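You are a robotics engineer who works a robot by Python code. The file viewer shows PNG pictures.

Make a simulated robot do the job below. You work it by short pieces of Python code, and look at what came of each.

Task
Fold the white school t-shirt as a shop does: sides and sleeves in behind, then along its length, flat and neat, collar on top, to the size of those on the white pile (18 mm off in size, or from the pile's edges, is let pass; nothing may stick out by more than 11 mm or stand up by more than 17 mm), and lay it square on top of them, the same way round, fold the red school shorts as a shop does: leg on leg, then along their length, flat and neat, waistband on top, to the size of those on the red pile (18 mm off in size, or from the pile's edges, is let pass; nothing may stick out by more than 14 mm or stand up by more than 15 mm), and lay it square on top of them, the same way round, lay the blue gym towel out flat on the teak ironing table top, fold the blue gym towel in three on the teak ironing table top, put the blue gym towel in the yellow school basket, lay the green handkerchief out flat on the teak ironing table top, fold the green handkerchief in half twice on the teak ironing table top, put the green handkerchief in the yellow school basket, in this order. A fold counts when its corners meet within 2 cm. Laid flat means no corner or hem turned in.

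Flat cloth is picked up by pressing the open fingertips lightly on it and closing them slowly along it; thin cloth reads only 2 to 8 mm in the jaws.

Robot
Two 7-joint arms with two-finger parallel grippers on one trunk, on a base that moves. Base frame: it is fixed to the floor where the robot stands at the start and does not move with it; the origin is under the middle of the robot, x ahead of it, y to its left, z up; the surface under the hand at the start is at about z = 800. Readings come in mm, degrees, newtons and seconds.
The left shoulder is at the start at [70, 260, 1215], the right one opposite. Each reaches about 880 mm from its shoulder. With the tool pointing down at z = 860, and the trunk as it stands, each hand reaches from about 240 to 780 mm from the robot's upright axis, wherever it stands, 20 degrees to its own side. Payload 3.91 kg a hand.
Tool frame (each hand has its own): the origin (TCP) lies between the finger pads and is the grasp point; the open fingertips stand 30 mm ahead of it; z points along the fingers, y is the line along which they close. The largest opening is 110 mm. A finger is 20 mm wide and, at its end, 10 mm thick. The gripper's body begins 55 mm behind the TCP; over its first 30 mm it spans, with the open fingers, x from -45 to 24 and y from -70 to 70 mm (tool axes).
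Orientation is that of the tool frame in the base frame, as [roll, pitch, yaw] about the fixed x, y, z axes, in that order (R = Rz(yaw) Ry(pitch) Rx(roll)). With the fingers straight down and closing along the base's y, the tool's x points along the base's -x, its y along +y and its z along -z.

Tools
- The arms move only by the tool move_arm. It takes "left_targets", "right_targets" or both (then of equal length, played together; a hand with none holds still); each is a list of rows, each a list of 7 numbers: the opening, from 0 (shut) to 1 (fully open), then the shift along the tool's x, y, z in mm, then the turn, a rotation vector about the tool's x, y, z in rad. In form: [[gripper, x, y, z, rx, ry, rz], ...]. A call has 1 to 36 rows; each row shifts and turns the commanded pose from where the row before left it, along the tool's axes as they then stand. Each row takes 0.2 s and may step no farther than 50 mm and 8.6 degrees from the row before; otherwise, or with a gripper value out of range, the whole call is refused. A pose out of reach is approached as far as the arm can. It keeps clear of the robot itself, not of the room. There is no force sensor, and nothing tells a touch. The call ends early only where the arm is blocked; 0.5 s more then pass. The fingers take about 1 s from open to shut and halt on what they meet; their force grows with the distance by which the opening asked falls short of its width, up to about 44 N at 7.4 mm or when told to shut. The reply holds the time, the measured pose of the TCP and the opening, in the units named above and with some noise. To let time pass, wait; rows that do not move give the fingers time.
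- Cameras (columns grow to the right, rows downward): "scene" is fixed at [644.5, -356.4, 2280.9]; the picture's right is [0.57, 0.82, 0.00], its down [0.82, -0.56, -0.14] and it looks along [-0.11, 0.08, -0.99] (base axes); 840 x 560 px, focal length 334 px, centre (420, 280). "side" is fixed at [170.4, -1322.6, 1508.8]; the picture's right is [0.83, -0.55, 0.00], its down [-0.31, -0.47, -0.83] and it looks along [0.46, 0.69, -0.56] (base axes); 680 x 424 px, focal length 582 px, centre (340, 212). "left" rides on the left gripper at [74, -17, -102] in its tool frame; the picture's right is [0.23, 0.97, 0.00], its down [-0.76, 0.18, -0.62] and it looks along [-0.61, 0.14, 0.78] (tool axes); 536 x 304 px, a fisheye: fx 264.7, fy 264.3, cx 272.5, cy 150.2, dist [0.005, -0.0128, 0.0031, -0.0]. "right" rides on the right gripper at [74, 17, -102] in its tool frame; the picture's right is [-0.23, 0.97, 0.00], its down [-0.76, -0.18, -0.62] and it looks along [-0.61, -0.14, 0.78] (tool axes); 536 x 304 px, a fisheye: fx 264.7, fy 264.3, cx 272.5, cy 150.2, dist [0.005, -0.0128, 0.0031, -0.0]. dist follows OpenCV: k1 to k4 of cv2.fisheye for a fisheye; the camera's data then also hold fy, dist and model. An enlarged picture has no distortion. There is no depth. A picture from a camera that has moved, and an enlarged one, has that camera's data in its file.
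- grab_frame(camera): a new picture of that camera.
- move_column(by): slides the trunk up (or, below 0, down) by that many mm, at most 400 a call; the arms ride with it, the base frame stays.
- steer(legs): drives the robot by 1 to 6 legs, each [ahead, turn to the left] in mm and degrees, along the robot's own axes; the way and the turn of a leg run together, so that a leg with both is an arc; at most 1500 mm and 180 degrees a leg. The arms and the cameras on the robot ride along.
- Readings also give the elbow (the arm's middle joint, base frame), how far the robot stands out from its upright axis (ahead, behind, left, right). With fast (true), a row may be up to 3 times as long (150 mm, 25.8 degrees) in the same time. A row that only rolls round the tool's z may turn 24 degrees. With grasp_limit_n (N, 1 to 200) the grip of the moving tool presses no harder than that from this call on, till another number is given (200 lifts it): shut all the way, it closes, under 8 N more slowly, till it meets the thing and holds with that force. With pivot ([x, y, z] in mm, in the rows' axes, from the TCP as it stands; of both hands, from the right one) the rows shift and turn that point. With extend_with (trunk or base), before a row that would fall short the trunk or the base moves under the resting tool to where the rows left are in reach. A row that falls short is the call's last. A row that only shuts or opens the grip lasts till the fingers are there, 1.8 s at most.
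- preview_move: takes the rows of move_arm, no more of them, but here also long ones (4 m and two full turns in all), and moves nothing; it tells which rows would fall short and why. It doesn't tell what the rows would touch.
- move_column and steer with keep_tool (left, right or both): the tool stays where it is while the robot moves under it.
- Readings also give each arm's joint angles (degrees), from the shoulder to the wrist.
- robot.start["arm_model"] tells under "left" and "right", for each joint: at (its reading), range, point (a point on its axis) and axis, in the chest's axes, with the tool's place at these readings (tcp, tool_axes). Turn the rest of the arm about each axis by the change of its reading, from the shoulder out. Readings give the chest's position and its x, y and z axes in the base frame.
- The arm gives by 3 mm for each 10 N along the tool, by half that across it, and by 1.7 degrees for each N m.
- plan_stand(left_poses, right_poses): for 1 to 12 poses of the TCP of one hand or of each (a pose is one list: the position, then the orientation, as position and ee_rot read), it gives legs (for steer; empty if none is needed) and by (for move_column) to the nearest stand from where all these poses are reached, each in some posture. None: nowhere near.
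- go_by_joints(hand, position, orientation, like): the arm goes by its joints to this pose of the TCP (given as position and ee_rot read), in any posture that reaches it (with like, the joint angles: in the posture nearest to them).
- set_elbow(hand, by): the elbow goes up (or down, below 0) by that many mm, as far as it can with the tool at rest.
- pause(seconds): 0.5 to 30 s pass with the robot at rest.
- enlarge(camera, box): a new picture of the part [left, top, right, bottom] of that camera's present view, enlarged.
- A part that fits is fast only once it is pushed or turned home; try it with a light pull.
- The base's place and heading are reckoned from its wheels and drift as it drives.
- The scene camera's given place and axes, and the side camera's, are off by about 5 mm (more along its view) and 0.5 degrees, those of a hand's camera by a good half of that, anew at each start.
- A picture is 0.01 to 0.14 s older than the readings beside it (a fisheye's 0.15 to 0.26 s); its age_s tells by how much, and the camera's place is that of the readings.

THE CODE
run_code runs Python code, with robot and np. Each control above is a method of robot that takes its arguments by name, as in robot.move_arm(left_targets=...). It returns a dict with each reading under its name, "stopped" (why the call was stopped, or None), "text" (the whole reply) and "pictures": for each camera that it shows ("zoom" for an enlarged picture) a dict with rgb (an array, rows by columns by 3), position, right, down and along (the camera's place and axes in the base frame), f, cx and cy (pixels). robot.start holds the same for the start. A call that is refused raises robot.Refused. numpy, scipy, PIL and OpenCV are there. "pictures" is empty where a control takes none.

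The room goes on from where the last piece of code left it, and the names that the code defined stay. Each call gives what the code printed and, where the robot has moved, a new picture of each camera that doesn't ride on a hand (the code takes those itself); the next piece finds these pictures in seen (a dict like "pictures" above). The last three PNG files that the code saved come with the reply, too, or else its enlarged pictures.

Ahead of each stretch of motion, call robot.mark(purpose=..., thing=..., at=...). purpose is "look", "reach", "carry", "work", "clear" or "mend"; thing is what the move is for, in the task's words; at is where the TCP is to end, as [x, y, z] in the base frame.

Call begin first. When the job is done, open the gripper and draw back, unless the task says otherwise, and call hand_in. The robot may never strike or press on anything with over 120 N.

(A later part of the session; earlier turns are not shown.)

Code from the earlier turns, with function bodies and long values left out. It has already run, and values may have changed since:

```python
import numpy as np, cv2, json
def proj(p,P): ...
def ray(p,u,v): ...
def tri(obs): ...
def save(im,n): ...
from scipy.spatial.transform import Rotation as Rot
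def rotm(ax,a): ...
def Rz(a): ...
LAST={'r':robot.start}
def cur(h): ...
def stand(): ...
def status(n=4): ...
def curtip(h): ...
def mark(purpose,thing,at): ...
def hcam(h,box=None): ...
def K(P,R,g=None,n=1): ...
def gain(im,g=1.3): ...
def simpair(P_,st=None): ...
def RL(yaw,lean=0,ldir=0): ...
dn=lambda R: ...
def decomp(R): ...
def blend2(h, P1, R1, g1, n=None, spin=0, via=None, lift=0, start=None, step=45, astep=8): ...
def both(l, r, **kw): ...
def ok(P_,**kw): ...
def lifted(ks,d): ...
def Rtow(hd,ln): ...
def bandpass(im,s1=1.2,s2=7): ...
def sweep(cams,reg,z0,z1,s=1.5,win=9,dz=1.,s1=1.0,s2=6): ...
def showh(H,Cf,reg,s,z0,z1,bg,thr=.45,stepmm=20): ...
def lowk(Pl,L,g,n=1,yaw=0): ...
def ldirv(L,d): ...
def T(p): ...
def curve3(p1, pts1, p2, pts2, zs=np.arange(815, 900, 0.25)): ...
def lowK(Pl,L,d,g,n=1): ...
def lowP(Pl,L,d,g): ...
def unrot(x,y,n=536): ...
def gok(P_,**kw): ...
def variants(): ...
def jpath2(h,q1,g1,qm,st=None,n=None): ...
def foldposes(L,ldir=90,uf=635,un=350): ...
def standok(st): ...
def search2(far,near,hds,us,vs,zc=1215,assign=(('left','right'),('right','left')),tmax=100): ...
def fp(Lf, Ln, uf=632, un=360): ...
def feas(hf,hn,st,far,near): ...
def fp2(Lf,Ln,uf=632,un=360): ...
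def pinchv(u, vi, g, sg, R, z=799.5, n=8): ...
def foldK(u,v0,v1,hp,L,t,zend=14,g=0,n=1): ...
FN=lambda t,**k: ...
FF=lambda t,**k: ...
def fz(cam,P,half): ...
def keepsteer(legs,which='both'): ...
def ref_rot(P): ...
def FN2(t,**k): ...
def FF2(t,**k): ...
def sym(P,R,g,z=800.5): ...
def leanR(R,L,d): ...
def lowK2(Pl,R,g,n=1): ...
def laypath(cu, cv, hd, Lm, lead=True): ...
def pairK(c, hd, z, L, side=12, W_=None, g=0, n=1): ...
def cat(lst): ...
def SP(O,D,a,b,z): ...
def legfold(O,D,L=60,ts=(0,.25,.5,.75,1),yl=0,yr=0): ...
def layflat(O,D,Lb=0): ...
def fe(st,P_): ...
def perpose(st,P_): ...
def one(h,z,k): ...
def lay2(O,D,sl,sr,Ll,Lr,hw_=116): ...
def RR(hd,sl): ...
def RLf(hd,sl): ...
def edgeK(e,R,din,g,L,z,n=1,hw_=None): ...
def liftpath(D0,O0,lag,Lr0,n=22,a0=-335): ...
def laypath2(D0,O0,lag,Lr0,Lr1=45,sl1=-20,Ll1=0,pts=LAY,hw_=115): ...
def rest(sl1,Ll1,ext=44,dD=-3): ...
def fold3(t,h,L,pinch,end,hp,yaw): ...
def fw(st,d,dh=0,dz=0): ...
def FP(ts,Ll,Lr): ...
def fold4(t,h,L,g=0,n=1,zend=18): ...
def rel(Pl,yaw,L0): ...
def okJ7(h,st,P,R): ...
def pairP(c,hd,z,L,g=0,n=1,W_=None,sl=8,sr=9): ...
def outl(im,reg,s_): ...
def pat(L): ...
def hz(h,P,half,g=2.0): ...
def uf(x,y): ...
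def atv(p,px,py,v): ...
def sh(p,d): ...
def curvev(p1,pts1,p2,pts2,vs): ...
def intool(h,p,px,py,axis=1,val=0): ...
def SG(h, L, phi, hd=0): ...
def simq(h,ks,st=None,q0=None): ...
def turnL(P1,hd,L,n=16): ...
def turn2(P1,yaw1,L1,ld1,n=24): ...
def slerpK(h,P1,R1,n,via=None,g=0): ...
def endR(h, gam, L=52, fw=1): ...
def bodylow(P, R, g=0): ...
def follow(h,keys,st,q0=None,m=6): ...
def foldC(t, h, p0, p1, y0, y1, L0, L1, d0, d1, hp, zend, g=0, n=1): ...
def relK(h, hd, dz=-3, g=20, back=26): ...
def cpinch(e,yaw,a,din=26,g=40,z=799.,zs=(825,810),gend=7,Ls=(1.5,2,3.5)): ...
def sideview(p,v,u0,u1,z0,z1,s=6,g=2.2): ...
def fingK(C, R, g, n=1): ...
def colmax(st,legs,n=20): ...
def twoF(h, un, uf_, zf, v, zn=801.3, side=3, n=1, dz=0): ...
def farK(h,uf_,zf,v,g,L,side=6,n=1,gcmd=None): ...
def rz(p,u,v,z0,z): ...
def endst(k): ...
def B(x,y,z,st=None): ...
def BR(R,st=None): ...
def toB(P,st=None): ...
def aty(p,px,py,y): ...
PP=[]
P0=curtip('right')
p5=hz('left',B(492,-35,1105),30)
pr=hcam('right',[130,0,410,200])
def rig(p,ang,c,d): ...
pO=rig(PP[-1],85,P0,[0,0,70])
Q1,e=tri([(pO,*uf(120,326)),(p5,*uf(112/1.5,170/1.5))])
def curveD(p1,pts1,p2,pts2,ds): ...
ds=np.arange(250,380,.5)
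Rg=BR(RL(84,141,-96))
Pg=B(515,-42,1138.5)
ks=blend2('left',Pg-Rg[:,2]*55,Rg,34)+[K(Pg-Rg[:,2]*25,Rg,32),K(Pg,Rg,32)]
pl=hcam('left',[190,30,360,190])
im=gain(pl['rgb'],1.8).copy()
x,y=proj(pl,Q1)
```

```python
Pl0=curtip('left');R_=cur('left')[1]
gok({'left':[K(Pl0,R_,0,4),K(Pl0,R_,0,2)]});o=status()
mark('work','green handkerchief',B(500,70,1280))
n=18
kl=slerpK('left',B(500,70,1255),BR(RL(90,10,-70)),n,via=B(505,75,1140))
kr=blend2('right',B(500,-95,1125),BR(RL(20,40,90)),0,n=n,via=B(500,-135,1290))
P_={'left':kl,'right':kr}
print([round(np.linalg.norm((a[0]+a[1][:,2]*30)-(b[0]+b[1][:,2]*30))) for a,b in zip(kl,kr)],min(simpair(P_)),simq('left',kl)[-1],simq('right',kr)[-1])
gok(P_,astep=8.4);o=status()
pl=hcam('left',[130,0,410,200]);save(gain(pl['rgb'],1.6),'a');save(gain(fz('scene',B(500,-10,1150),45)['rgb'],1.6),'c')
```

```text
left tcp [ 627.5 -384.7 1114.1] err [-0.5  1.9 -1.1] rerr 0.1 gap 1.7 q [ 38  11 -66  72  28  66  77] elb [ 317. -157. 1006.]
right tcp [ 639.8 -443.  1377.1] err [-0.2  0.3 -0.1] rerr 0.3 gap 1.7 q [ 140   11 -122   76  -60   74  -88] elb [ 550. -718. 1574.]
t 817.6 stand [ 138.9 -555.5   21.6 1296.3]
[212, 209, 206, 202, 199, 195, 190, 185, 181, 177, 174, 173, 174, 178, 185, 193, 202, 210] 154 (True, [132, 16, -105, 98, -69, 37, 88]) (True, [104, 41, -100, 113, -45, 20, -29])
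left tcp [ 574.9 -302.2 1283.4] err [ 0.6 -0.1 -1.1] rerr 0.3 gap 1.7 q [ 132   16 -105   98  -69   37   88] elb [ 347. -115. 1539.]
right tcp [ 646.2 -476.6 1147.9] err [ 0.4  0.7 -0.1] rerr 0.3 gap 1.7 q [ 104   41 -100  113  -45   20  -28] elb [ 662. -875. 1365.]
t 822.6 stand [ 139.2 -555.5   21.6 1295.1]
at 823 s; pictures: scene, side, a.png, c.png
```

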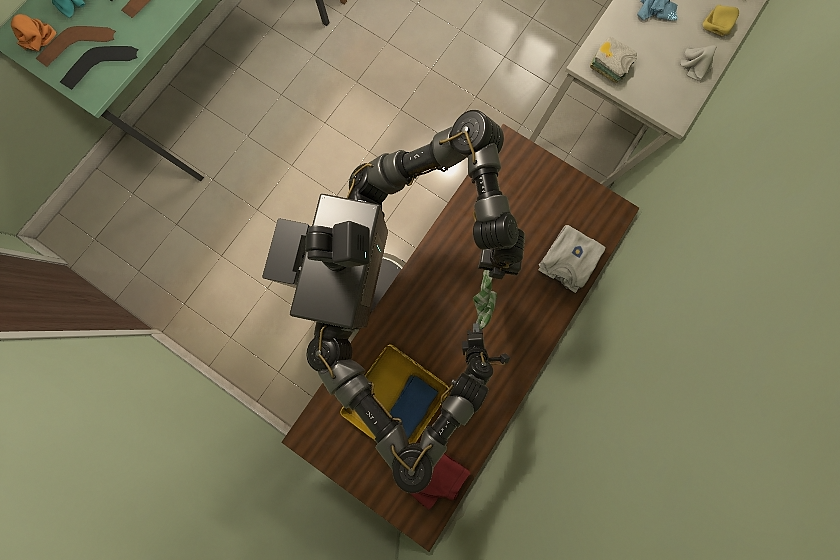

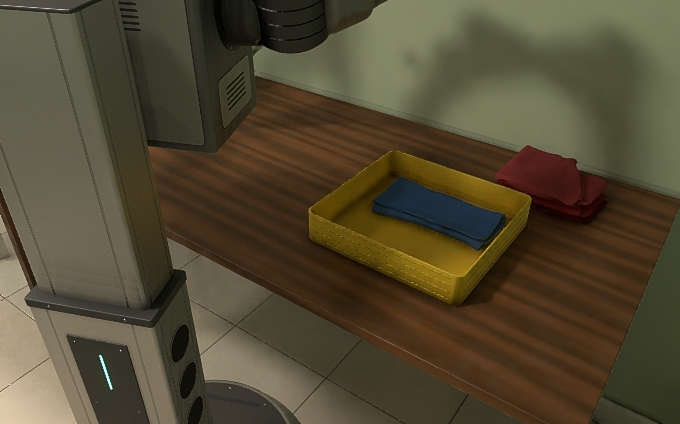

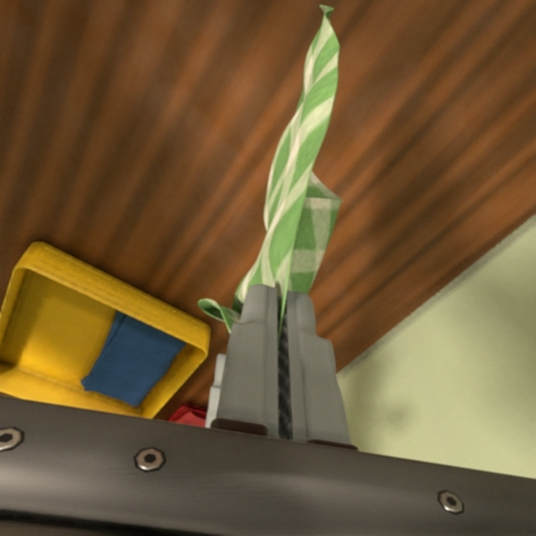

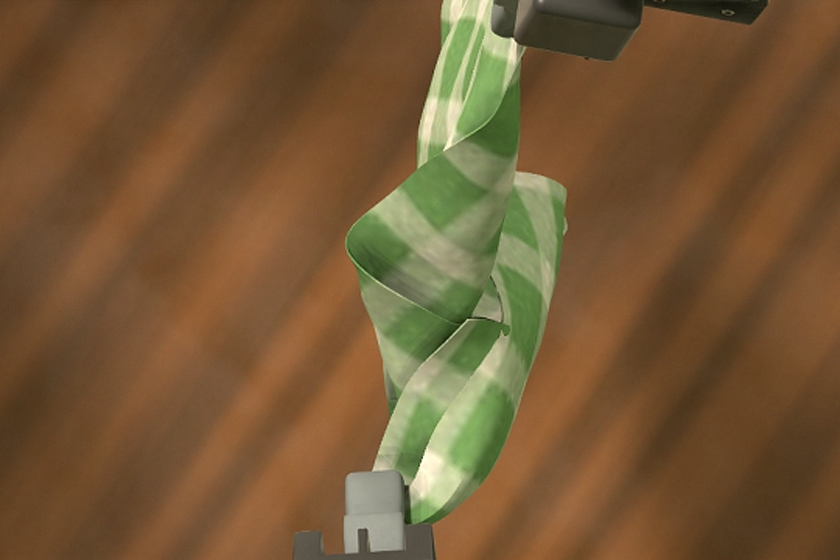

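```python
Pr0=curtip('right');Rr=cur('right')[1]
mark('reach','green handkerchief second corner',B(500,-150,1040))
gok({'right':[K(Pr0,Rr,30,2)]})
P_=both(dict(P1=B(500,50,1330),R1=BR(RL(90,16,-70)),g1=0),dict(P1=B(500,-135,1035),R1=BR(RL(-90,100,90)),g1=56,via=B(500,-190,1120),spin=-1))
print(min(simpair(P_)),simq('left',P_['left'])[-1],simq('right',P_['right'])[-1]);gok(P_,astep=8.4);r=robot.pause(seconds=1.5);LAST['r']=r;status()
pr=hcam('right',[150,0,400,200]);save(gain(pr['rgb'][::-1,::-1],1.6),'a');pl=hcam('left',[130,0,410,200]);save(gain(pl['rgb'],1.6),'b')
pc=fz('scene',B(500,50,1150),36);save(gain(pc['rgb'],1.6),'c')
```

```text
164 (True, [137, 15, -102, 91, -70, 43, 86]) (True, [48, 49, -78, 90, 1, 55, 58])
left tcp [ 578.3 -318.7 1358.5] err [-1.9  0.1 -0.3] rerr 0.2 gap 1.7 q [ 136   16 -101   92  -71   42   86] elb [ 325. -124. 1560.]
right tcp [ 664.  -523.3 1029.5] err [-0.8  1.1 -0.3] rerr 0.4 gap 55.7 q [ 47  49 -78  90   2  55  58] elb [ 584. -945. 1118.]
t 831.5 stand [ 139.5 -556.    21.6 1296.8]
at 832 s; pictures: scene, side, a.png, b.png, c.png
```

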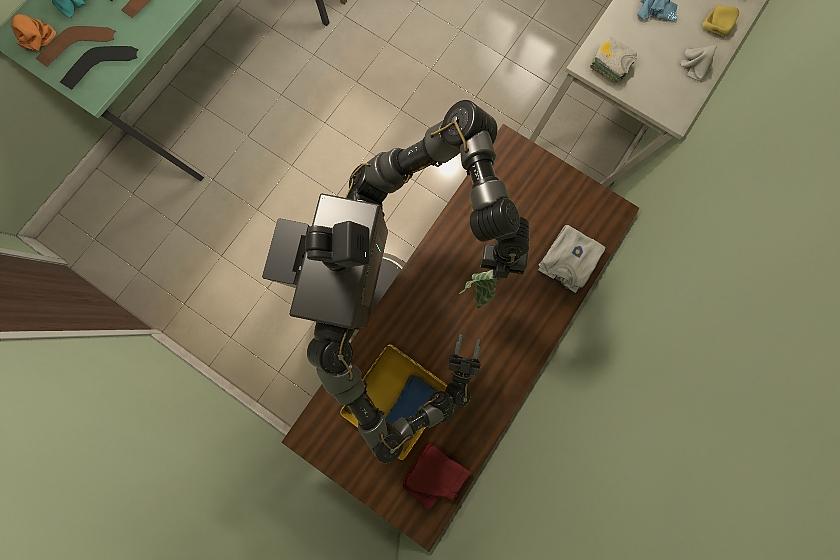

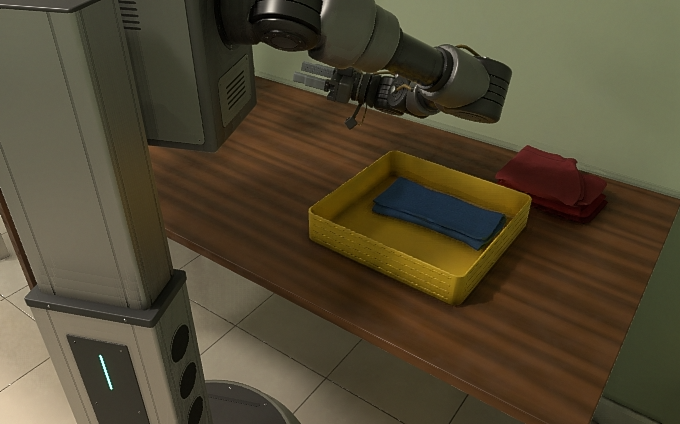

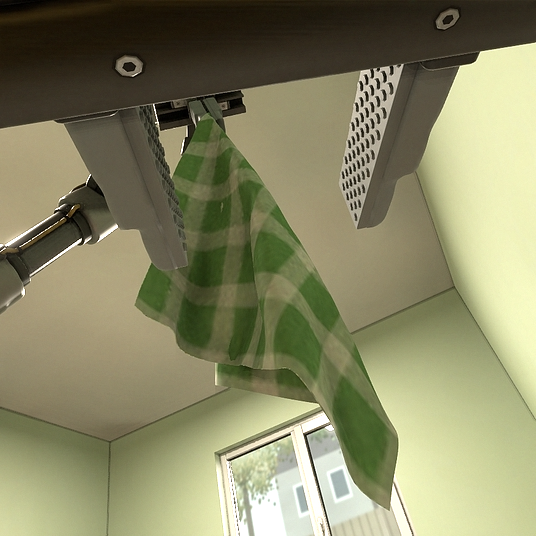

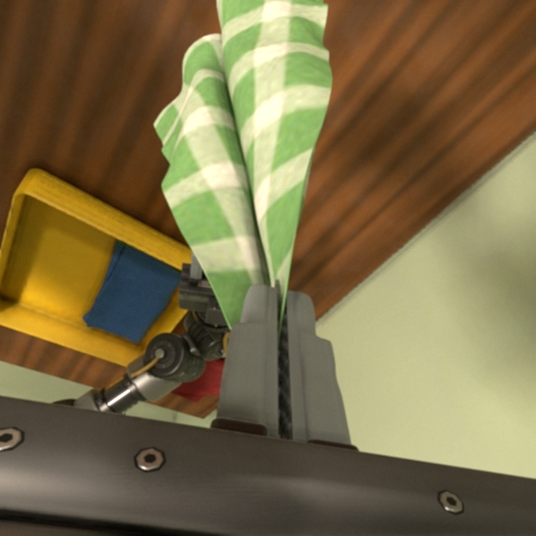

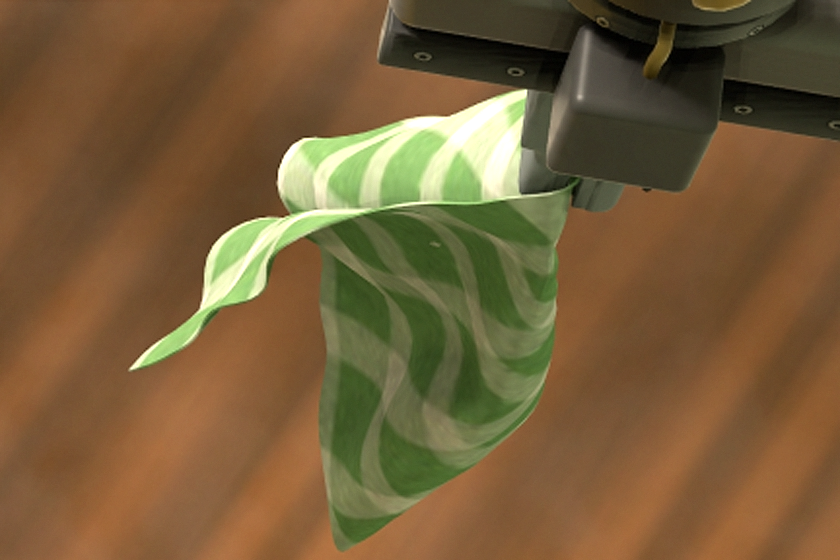

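```python
import inspect
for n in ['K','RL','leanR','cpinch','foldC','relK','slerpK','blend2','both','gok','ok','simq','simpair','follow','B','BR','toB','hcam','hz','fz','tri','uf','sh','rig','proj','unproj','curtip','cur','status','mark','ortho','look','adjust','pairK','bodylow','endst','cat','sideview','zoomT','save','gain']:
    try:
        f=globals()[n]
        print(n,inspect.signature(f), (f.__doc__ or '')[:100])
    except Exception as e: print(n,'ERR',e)
status()
```

```text
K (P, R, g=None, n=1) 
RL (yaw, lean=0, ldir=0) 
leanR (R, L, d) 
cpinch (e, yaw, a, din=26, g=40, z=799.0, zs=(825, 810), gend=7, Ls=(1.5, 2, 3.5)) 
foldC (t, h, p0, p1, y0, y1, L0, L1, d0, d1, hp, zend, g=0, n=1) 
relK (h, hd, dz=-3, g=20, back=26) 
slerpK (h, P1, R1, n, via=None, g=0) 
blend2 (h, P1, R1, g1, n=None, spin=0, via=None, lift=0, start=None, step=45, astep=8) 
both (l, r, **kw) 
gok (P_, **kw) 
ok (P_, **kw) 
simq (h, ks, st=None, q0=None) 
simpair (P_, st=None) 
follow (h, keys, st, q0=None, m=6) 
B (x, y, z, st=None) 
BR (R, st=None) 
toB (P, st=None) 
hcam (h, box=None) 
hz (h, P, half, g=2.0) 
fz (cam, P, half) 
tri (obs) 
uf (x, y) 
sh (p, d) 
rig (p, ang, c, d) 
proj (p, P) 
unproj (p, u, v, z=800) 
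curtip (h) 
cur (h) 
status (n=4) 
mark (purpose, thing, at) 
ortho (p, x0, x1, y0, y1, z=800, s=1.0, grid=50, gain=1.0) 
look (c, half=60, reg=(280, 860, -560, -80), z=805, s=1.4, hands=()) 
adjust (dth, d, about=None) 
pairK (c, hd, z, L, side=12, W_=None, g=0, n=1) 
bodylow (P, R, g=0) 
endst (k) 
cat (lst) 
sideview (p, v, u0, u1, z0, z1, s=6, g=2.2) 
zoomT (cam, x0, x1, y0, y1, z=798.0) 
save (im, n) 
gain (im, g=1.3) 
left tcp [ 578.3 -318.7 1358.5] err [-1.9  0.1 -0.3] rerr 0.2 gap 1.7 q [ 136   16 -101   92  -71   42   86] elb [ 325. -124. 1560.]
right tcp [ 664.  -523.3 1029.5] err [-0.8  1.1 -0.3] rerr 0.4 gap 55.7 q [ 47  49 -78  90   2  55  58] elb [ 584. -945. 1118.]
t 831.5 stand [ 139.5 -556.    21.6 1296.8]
at 832 s; pictures: none, as the robot has not moved
```

```python
pr=hcam('right');pl=hcam('left');pc=fz('scene',B(500,0,1150),70)
print(pr['rgb'].shape,pl['rgb'].shape,pc['rgb'].shape)
save(gain(pr['rgb'][::-1,::-1].copy(),1.2),'a');save(gain(pl['rgb'],1.2),'b');save(gain(pc['rgb'],1.3),'c')
```

```text
(536, 536, 3) (536, 536, 3) (560, 840, 3)
at 832 s; pictures: a.png, b.png, c.png
```

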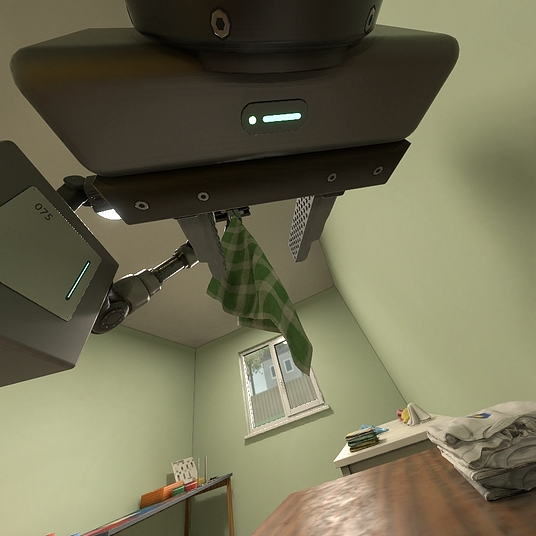

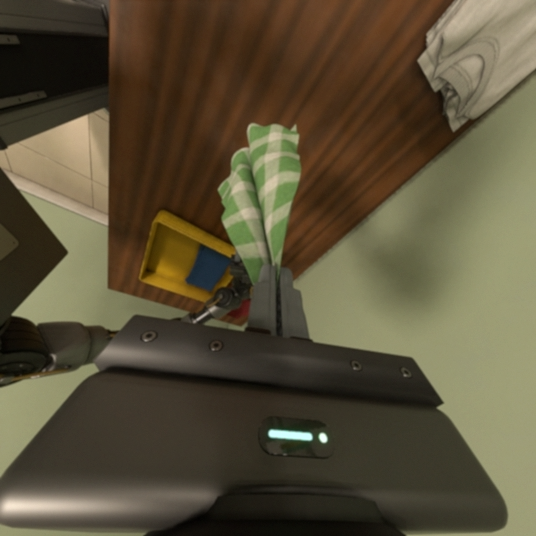

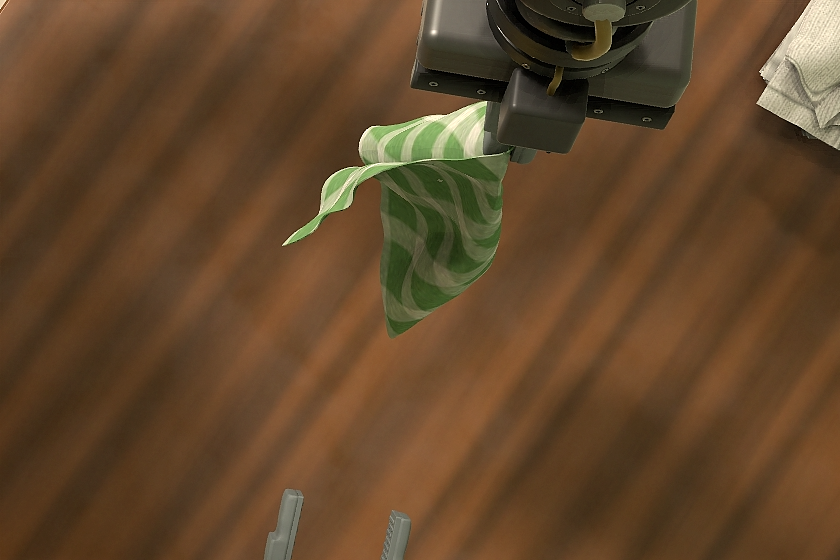

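```python
c0,e0=tri([(pr,*uf(207,291)),(pc,283,245),(pl,218,189)]);print(toB(c0).round(),e0)
lo,e1=tri([(pr,*uf(308,376)),(pc,392,337)]);print('low',toB(lo).round(),e1, proj(pl,lo))
pr=hz('right',c0+[0,0,20],65);pl=hz('left',c0,45);pc=fz('scene',(c0+B(500,50,1250))/2,35)
save(gain(pr['rgb'][::-1,::-1].copy(),1.6),'a');save(gain(pl['rgb'],1.0),'b');save(gain(pc['rgb'],1.3),'c')
print(uf(*proj(pr,c0)),proj(pl,c0),proj(pc,c0))
```

```text
[ 424.   10. 1113.] [0.8129980346600766, 1.145352971358115, 0.49689487142832905]
low [525. -18. 968.] [5.6885218303655, 5.688521830365276] [272.86 182.77]
(np.float64(307.4502408213625), np.float64(278.1007811526978)) [284.35  83.37] [245.59 349.29]
at 832 s; pictures: a.png, b.png, c.png
```

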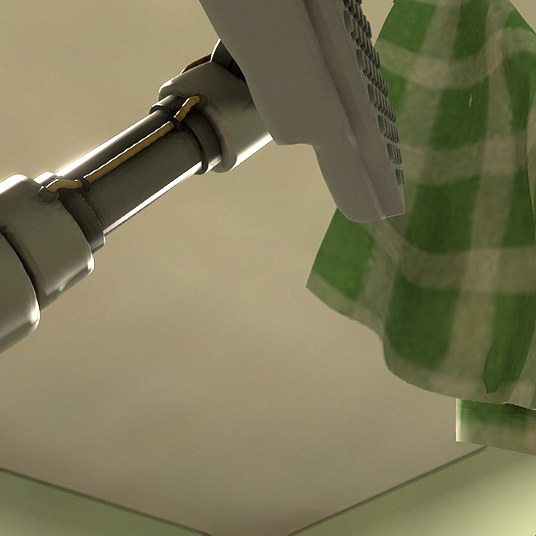

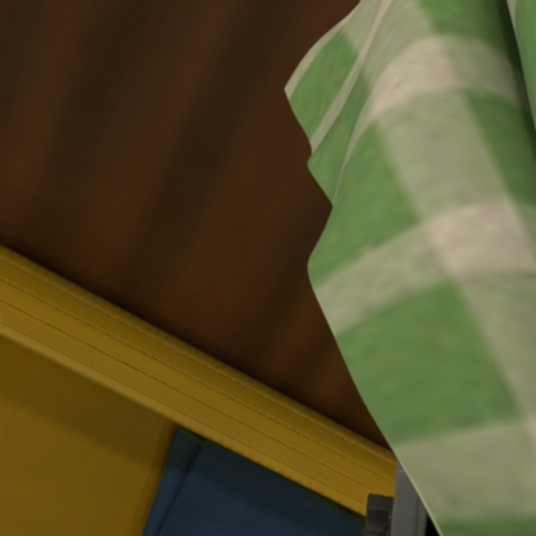

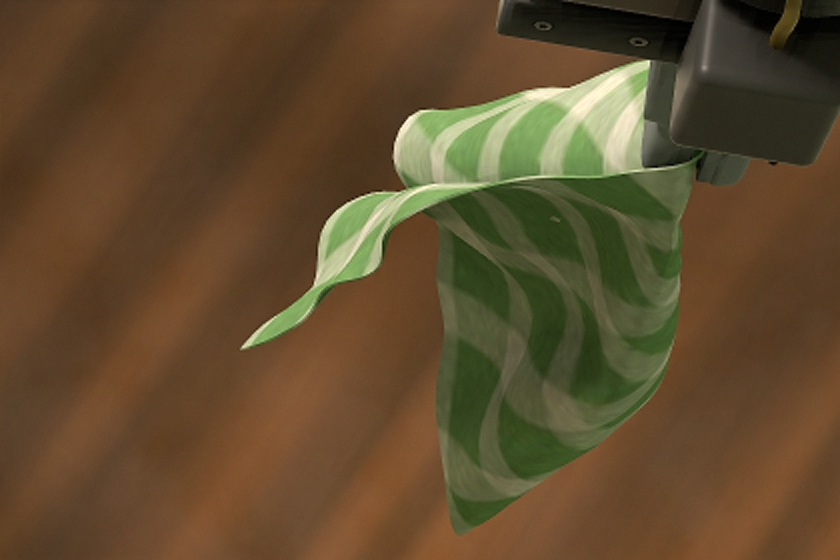

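```python
c0,e0=tri([(pr,*uf(307,287)),(pc,241,349),(pl,285,92)]);print(toB(c0).round(1),e0)
zs=np.arange(1060,1330,.25)
up=curve3(pc,[(265,340),(290,332),(320,300),(350,283),(375,270),(385,240),(410,215),(470,190)],pl,[(285,92),(297,125),(310,152),(308,165),(332,205),(318,238),(308,268),(325,315),(360,390),(400,460)],zs)
for r_ in up: print('up',toB(r_[:3]).round(),r_[3],np.round(uf(*proj(pr,r_[:3]))))
dn=curve3(pc,[(260,330),(278,315),(300,300),(317,285),(318,250),(335,210),(360,195)],pr,[uf(*a) for a in[(307,287),(325,305),(345,318),(383,338),(385,360),(392,375),(410,388),(450,398),(500,403)]],zs)
for r_ in dn: print('dn',toB(r_[:3]).round(),r_[3],np.round(proj(pl,r_[:3])))
ob,e=tri([(pr,*uf(456,441)),(pc,395,160)]);print(toB(ob).round(),e)
print(toB(curtip('left')),toB(curtip('right')))
```

```text
[ 423.9    8.5 1109.8] [1.1576896800490335, 1.3619882754195476, 2.051659801615889]
up [ 428.   12. 1128.] 0.0 [318. 241.]
up [ 433.   14. 1144.] 0.2 [332. 204.]
up [ 437.   21. 1166.] 0.1 [345. 170.]
up [ 441.   25. 1186.] 0.3 [356. 134.]
up [ 443.   25. 1219.] 0.3 [357.  78.]
up [ 445.   35. 1210.] 0.1 [367. 107.]
up [ 446.   38. 1242.] 0.1 [366.  60.]
up [ 456.   43. 1272.] 0.0 [384.  22.]
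dn [ 428.   17. 1106.] 0.0 [302.  45.]
dn [ 432.   23. 1104.] 0.1 [323.  19.]
dn [ 438.   29. 1102.] 0.2 [348.  -7.]
dn [ 442.   34. 1100.] 0.1 [367. -30.]
dn [ 440.   44. 1107.] 0.0 [355. -67.]
dn [ 443.   58. 1097.] 0.0 [ 378. -153.]
dn [ 450.   65. 1093.] 0.3 [ 412. -186.]
[ 461.   80. 1078.] [0.5952637100429086, 0.595263710043035]
[ 499.85   50.13 1330.  ] [ 499.85 -134.87 1035.  ]
at 832 s; pictures: none, as the robot has not moved
```

```python
upv=np.array([9,5.5,34.]);upv/=np.linalg.norm(upv);dnv=np.array([14,20.5,-8.]);dnv-=upv*(dnv@upv);dnv/=np.linalg.norm(dnv)
def cornerR(th):
    z=np.cos(np.radians(th))*upv+np.sin(np.radians(th))*dnv;x=-np.sin(np.radians(th))*upv+np.cos(np.radians(th))*dnv
    return np.stack([x,np.cross(z,x),z],1)
cb=toB(c0);dg=(upv+dnv)/2**.5
Rg=cornerR(52);print(Rg.round(2),decomp(Rg)[1],np.degrees(np.linalg.norm(decomp(Rg)[0])))
Pg=cb+dg*27;Pp=Pg-Rg[:,2]*60
ks=slerpK('right',B(*Pp),BR(Rg),6,via=B(440,-110,1050),g=40)+[K(B(*Pg),BR(Rg),36,2)]
print(Pg,Pp)
for a in simq('right',ks): print(a)
print(ok({'right':ks}))
print(simpair({'left':[K(curtip('left'),cur('left')[1],0)]*len(ks),'right':ks}))
```

```text
[[ 0.14 -0.8   0.59]
 [ 0.37  0.59  0.72]
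 [-0.92  0.12  0.37]] -136.3467357248283 111.90851552153872
[ 439.17   26.61 1122.79] [ 404.    -16.55 1100.4 ]
(True, [41, 51, -75, 97, 6, 47, 57])
(True, [35, 52, -74, 106, 12, 38, 55])
(True, [30, 51, -74, 114, 17, 27, 51])
(True, [26, 48, -74, 121, 22, 17, 44])
(True, [22, 43, -75, 126, 27, 8, 36])
(True, [17, 36, -75, 129, 32, 2, 26])
(True, [23, 28, -74, 126, 30, -4, 28])
(True, 'every row is in reach')
[326, 313, 296, 275, 256, 242, 201]
at 832 s; pictures: scene, side
```

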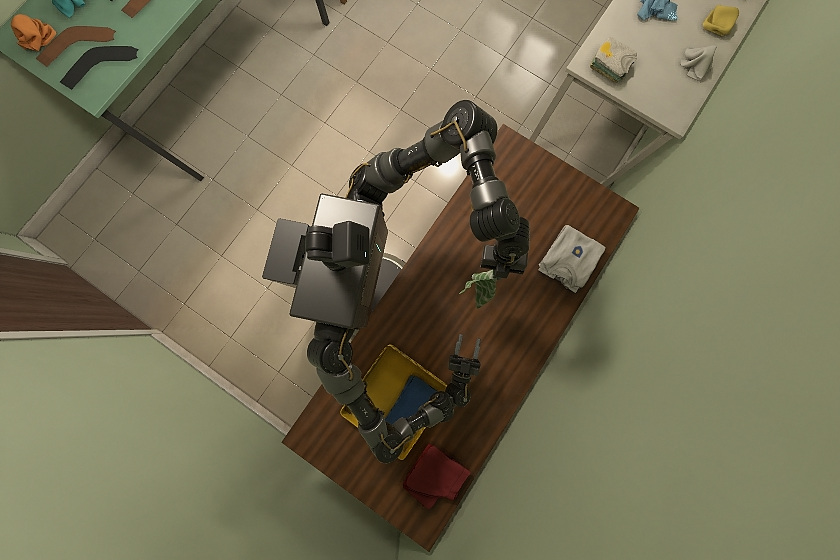

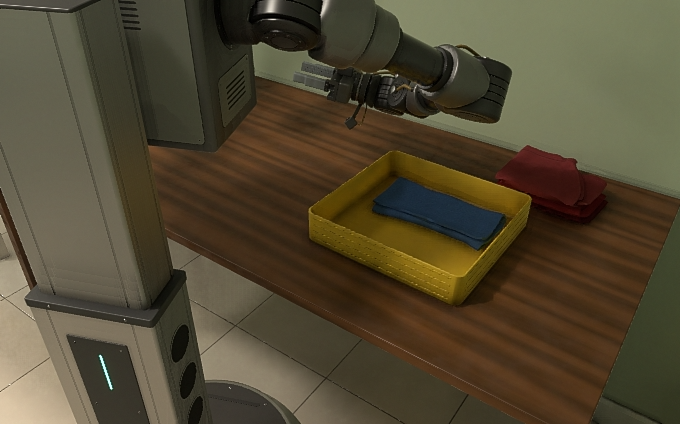

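```python
mark('reach','green handkerchief',B(*(Pg-Rg[:,2]*30)))
gok({'right':ks[:-1]});status()
pr2=hcam('right',[150,10,400,220]);pc2=fz('scene',c0,35)
save(gain(pr2['rgb'][::-1,::-1].copy(),1.4),'a');save(gain(pc2['rgb'],1.3),'c')
print(pr2['rgb'].shape,uf(*proj(pr2,c0)),proj(pc2,c0))
```

```text
left tcp [ 578.  -319.5 1357.6] err [-2.1 -0.6 -1.2] rerr 0.2 gap 1.7 q [ 137   15 -101   92  -71   42   86] elb [ 321. -125. 1561.]
right tcp [ 510.8 -446.9 1089.4] err [-2.   2.   0.2] rerr 0.4 gap 39.7 q [ 18  36 -76 130  33   2  26] elb [ 470. -916.  988.]
t 833.4 stand [ 139.8 -555.7   21.6 1294.8]
(536, 536, 3) (np.float64(272.1615578918), np.float64(302.33146846741533)) [422.2  287.31]
at 834 s; pictures: scene, side, a.png, c.png
```

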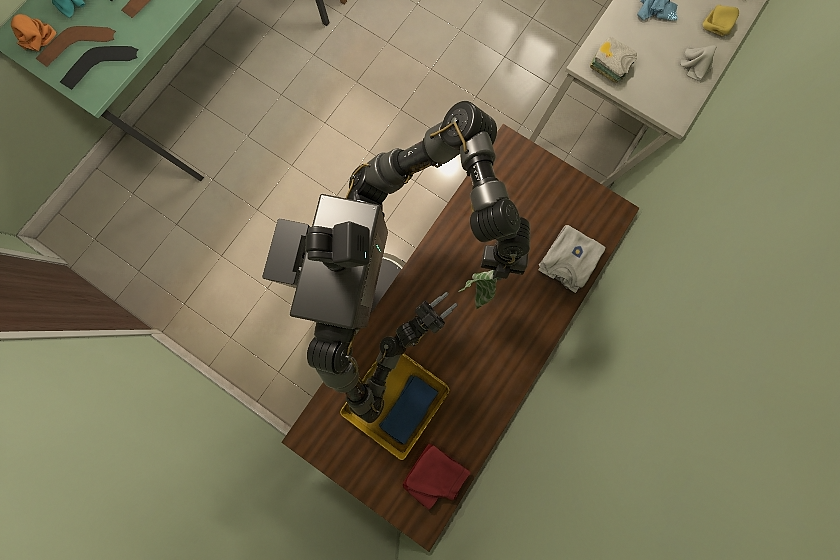

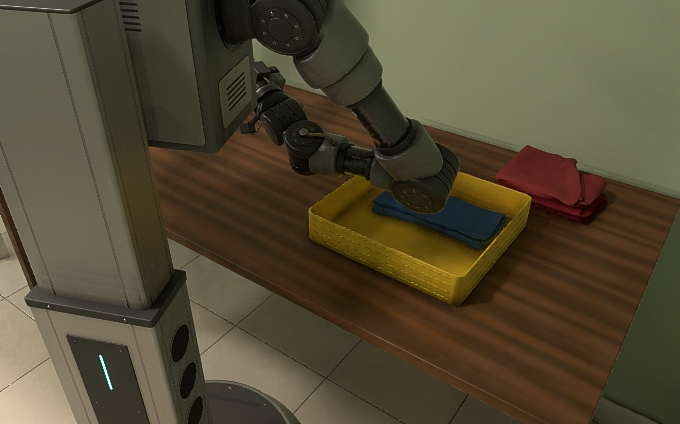

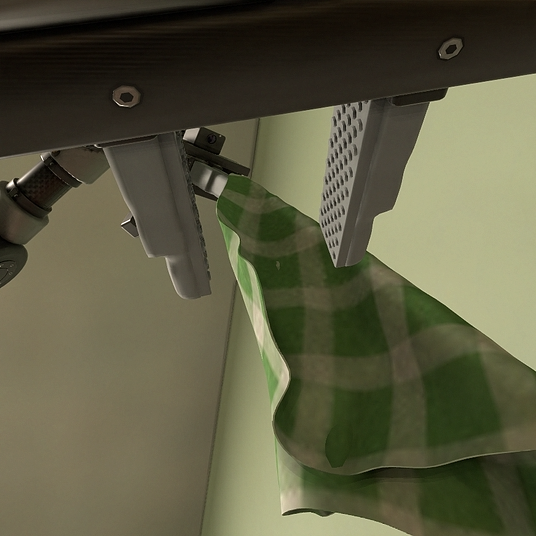

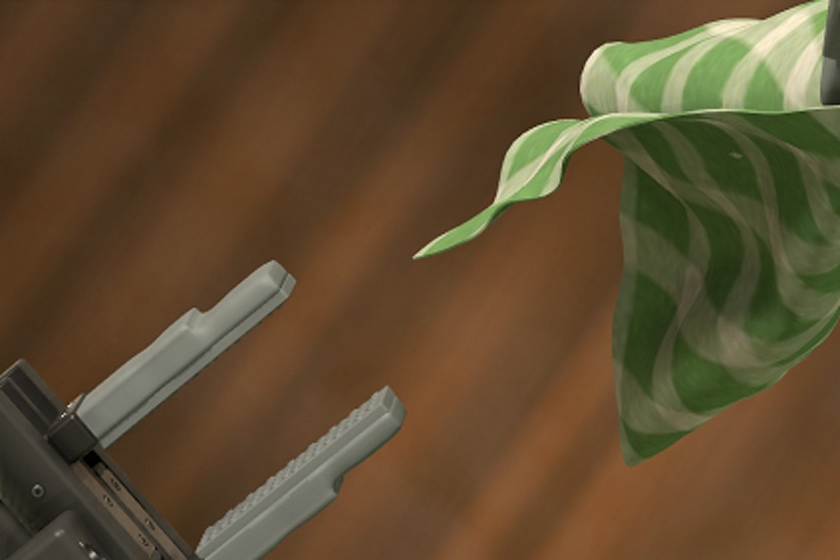

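```python
pr2=hz('right',c0,55);pc2=fz('scene',c0,35);pl2=hz('left',c0,45)
save(gain(pr2['rgb'][::-1,::-1].copy(),1.7),'a');save(gain(pl2['rgb'],1.0),'b');save(gain(pc2['rgb'],1.3),'c')
print(uf(*proj(pr2,c0)),proj(pc2,c0),proj(pl2,c0),proj(pc2,curtip('right')))
```

```text
(np.float64(265.654209710744), np.float64(249.12468116006266)) [422.2  287.31] [284.45  82.97] [335.81 357.77]
at 835 s; pictures: a.png, b.png, c.png
```

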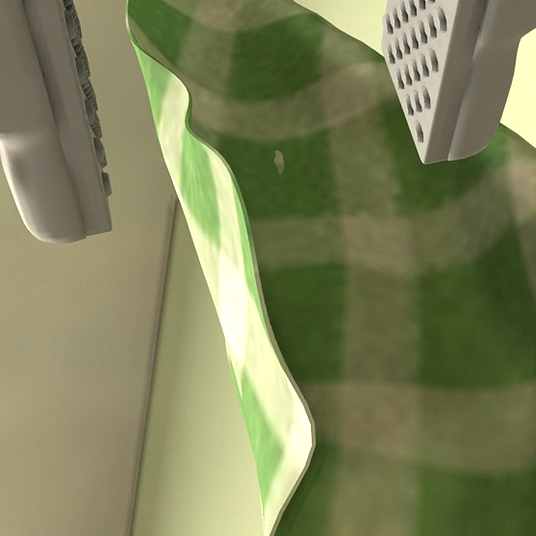

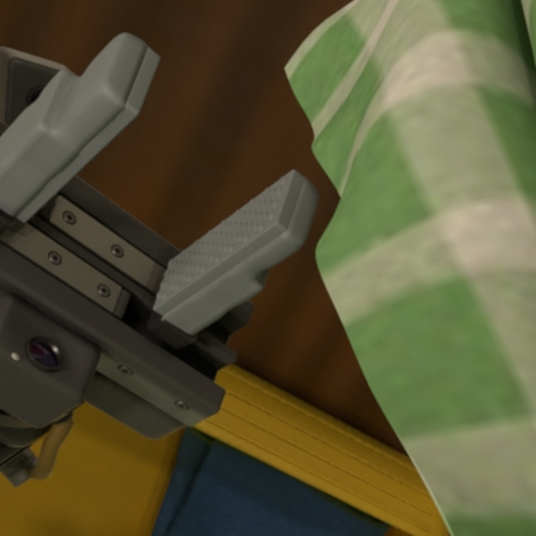

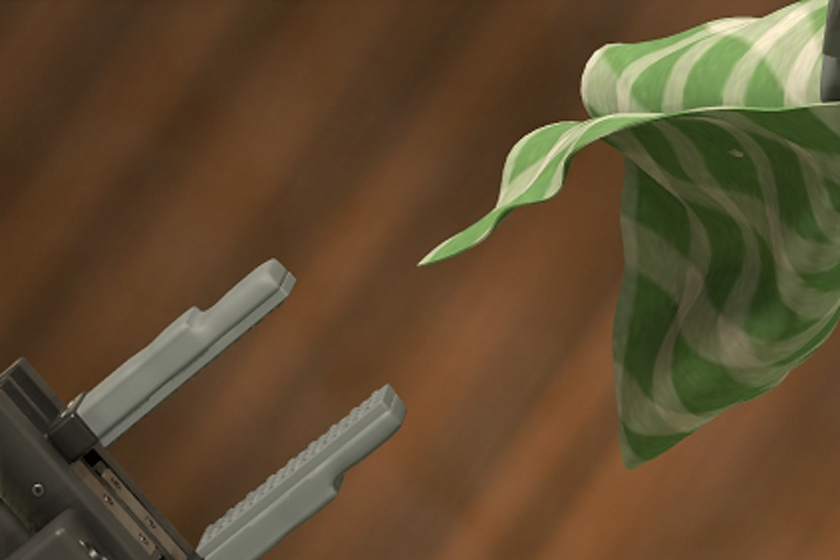

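```python
c1,e=tri([(pr2,*uf(232,172)),(pl2,285,68)]);print(toB(c1).round(1),e,proj(pc2,c1))
# corner relative to the right fingertips as seen by the left camera and the scene camera
tm,e2=tri([(pl2,222,118),(pc2,342,333)]);cm,e3=tri([(pl2,285,68),(pc2,418,265)])
print(e2,e3,'rel',cur('right')[1].T@(cm-tm),'rel2',cur('right')[1].T@(c1-curtip('right')),proj(pl2,curtip('right')))
```

```text
[ 427.8   16.7 1133.8] [5.568113969922794, 5.568113969922837] [452.28 254.97]
[0.7951810648893195, 0.7951810648892843] [1.7991269092643984, 1.799126909264127] rel [-2.28  1.05 31.97] rel2 [-15.23   4.29  50.61] [214.56 148.68]
at 835 s; pictures: none, as the robot has not moved
```

```python
Rr=cur('right')[1];Pt=curtip('right')+Rr@np.array([-4,1,60.])
mark('reach','green handkerchief',Pt-Rr[:,2]*30)
gok({'right':[K(Pt,Rr,30,3),K(Pt,Rr,0,4),K(Pt,Rr,0,1)]});status()
pr2=hcam('right',[150,10,400,220]);pc2=fz('scene',c0,35);pl2=hz('left',c0,60)
save(gain(pr2['rgb'][::-1,::-1].copy(),1.4),'a');save(pl2['rgb'],'b');save(gain(pc2['rgb'],1.3),'c')
```

```text
left tcp [ 578.2 -319.5 1357.5] err [-2.  -0.7 -1.3] rerr 0.1 gap 1.7 q [ 136   16 -101   92  -71   42   86] elb [ 322. -126. 1560.]
right tcp [ 528.3 -396.4 1115.2] err [-0.3  0.7 -0.2] rerr 0.4 gap 1.8 q [ 24  28 -75 126  31  -5  28] elb [ 498. -857.  980.]
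t 837.1 stand [ 139.3 -555.4   21.6 1294.9]
at 837 s; pictures: scene, side, a.png, b.png, c.png
```

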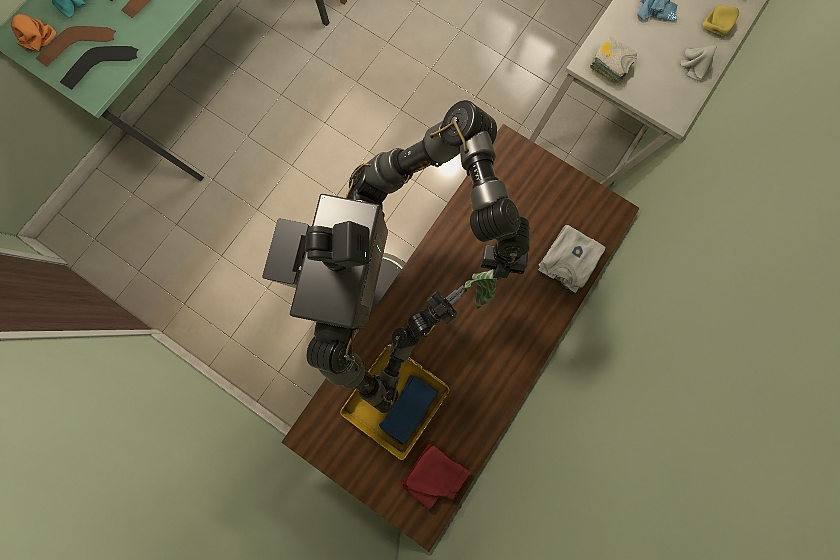

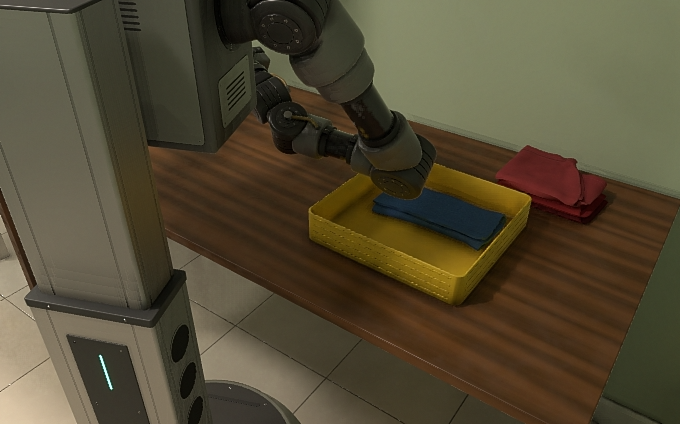

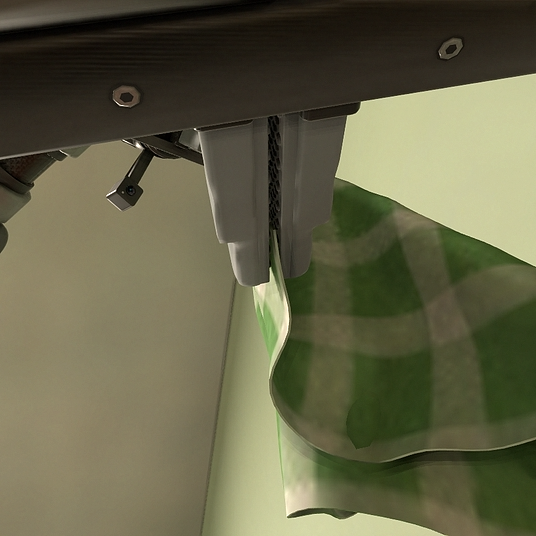

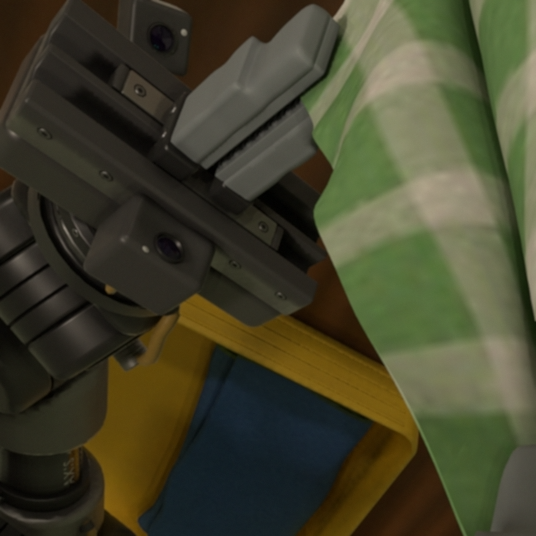

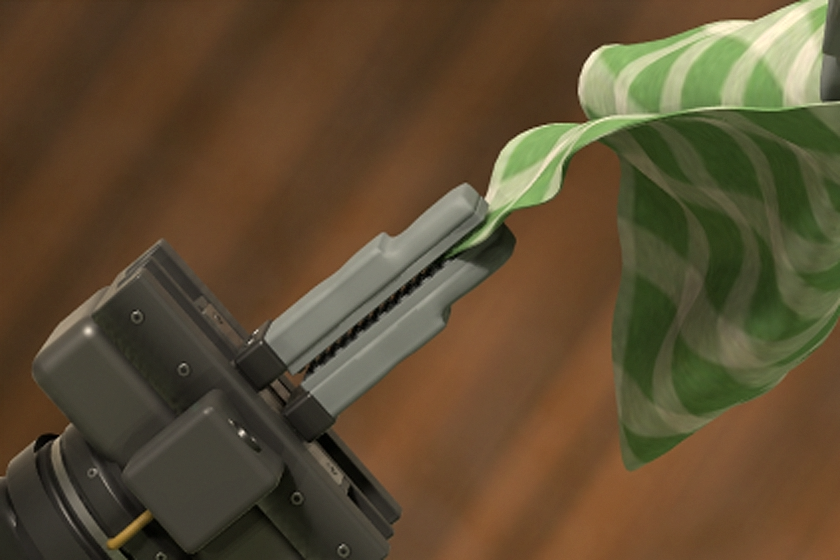

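```python
from scipy.spatial.transform import Slerp
def spreadP(M1,W1,RLl,RLr,n=14):
    a=toB(curtip('left'));b=toB(curtip('right'));M0=(a+b)/2;d0=a-b;W0=np.linalg.norm(d0);d0/=W0;d1=np.array([0,1.,0])
    ax=np.cross(d0,d1);ang=np.arctan2(np.linalg.norm(ax),d0@d1);ax/=np.linalg.norm(ax)
    sl=Slerp([0,1],Rot.from_matrix([cur('left')[1],BR(RLl)]));sr=Slerp([0,1],Rot.from_matrix([cur('right')[1],BR(RLr)]));out={'left':[],'right':[]}
    for i in range(1,n+1):
        t=i/n;s=t*t*(3-2*t)*.5+t*.5;d=rotm(ax,ang*s)@d0;M=M0+(np.array(M1)-M0)*s;W_=W0+(W1-W0)*s-14*np.sin(np.pi*s)
        out['left'].append(K(B(*(M+d*W_/2)),sl(s).as_matrix(),0));out['right'].append(K(B(*(M-d*W_/2)),sr(s).as_matrix(),0))
    return out
P1=spreadP((430,0,1085),212,RL(90,35,-90),RL(-90,38,90))
print(ok(P1));print(simpair(P1))
for h in P1: print(h,[a for a in simq(h,P1[h])[3::5]+simq(h,P1[h])[-1:]])
st=stand()
def farP(x,z,L=0,W_=222,yl=125,yr=-128,g=0,n=1,y=0):
    return {'left':K(B(x,y+W_/2,z),BR(RL(yl,L,yl+90)),g,n),'right':K(B(x,y-W_/2,z),BR(RL(yr,L,yr-90)),g,n)}
for tz in(1295,1250,1220,1190):
    s2=np.array([*st[:3],tz])
    print(tz,[(x,fe(s2,cat([farP(x,800)]))) for x in(560,600,620,640,660)])
    print('   near',[(x,fe(s2,{'left':[K(B(x,108,810),BR(RL(40,48,-50)),0)],'right':[K(B(x,-108,810),BR(RL(-40,48,50)),0)]})) for x in(340,370,400,430)])
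```

```text
(True, 'every row is in reach')
[195, 193, 190, 187, 185, 183, 182, 182, 183, 184, 186, 189, 190, 192]
left [(True, [130, 25, -98, 104, -66, 35, 91]), (True, [116, 38, -98, 121, -56, 21, 94]), (True, [103, 44, -101, 128, -47, 9, 88]), (True, [103, 44, -101, 128, -47, 9, 88])]
right [(True, [37, 45, -77, 134, 15, -15, 43]), (True, [71, 56, -82, 135, -29, -8, 76]), (True, [91, 46, -85, 128, -56, 8, 85]), (True, [91, 46, -85, 128, -56, 8, 85])]
1295 [(560, 77), (600, 77), (620, 77), (640, 76), (660, [0, 0])]
   near [(340, 196), (370, 195), (400, 196), (430, 195)]
1250 [(560, 77), (600, 77), (620, 77), (640, 77), (660, 69)]
   near [(340, 196), (370, 196), (400, 196), (430, 195)]
1220 [(560, 77), (600, 77), (620, 77), (640, 77), (660, 74)]
   near [(340, 196), (370, 195), (400, 196), (430, 195)]
1190 [(560, 77), (600, 77), (620, 77), (640, 77), (660, 77)]
   near [(340, 195), (370, 196), (400, 195), (430, 196)]
at 837 s; pictures: scene, side
```

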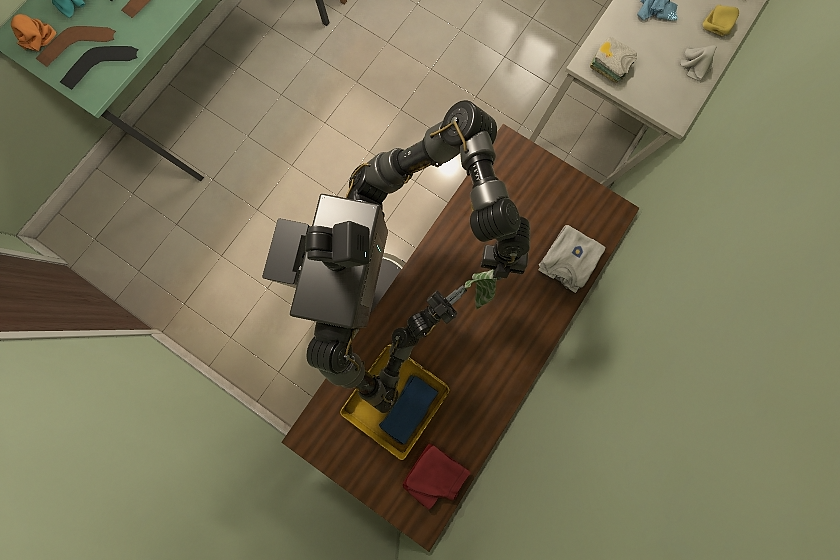

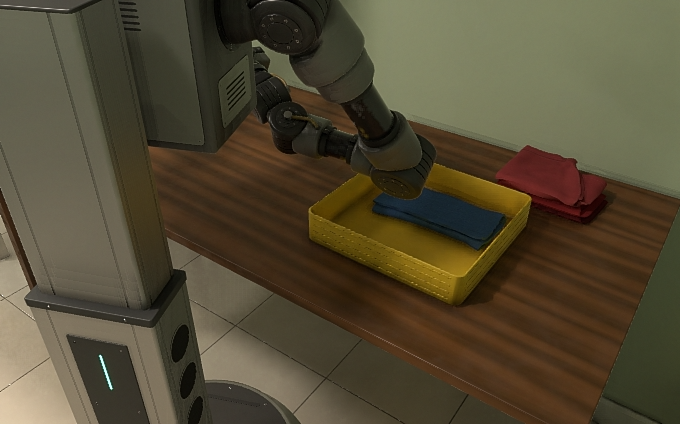

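```python
P1=spreadP((440,0,1085),212,RL(90,35,-90),RL(-90,38,90))
mark('work','green handkerchief',P1['left'][-1][0])
gok(P1);status()
pl=hcam('left');pr=hcam('right');pc=fz('scene',B(440,0,1000),60)
save(np.hstack([gain(pl['rgb'],1.1),gain(pr['rgb'],1.2)]),'a');ps=fz('side',B(440,0,900),110);save(gain(ps['rgb'],1.3),'b');save(gain(pc['rgb'],1.3),'c')
```

```text
left tcp [ 502.3 -278.6 1109.6] err [-0.6 -0.1  0. ] rerr 0.1 gap 1.7 q [ 103   44 -102  126  -47   10   86] elb [ 293.   42. 1357.]
right tcp [ 593.6 -509.1 1108.5] err [-0.7 -0.3 -0.1] rerr 0.3 gap 1.8 q [ 90  46 -85 125 -56   9  84] elb [ 656. -896. 1301.]
t 840.5 stand [ 138.6 -555.5   21.6 1297. ]
at 841 s; pictures: scene, side, a.png, b.png, c.png
```

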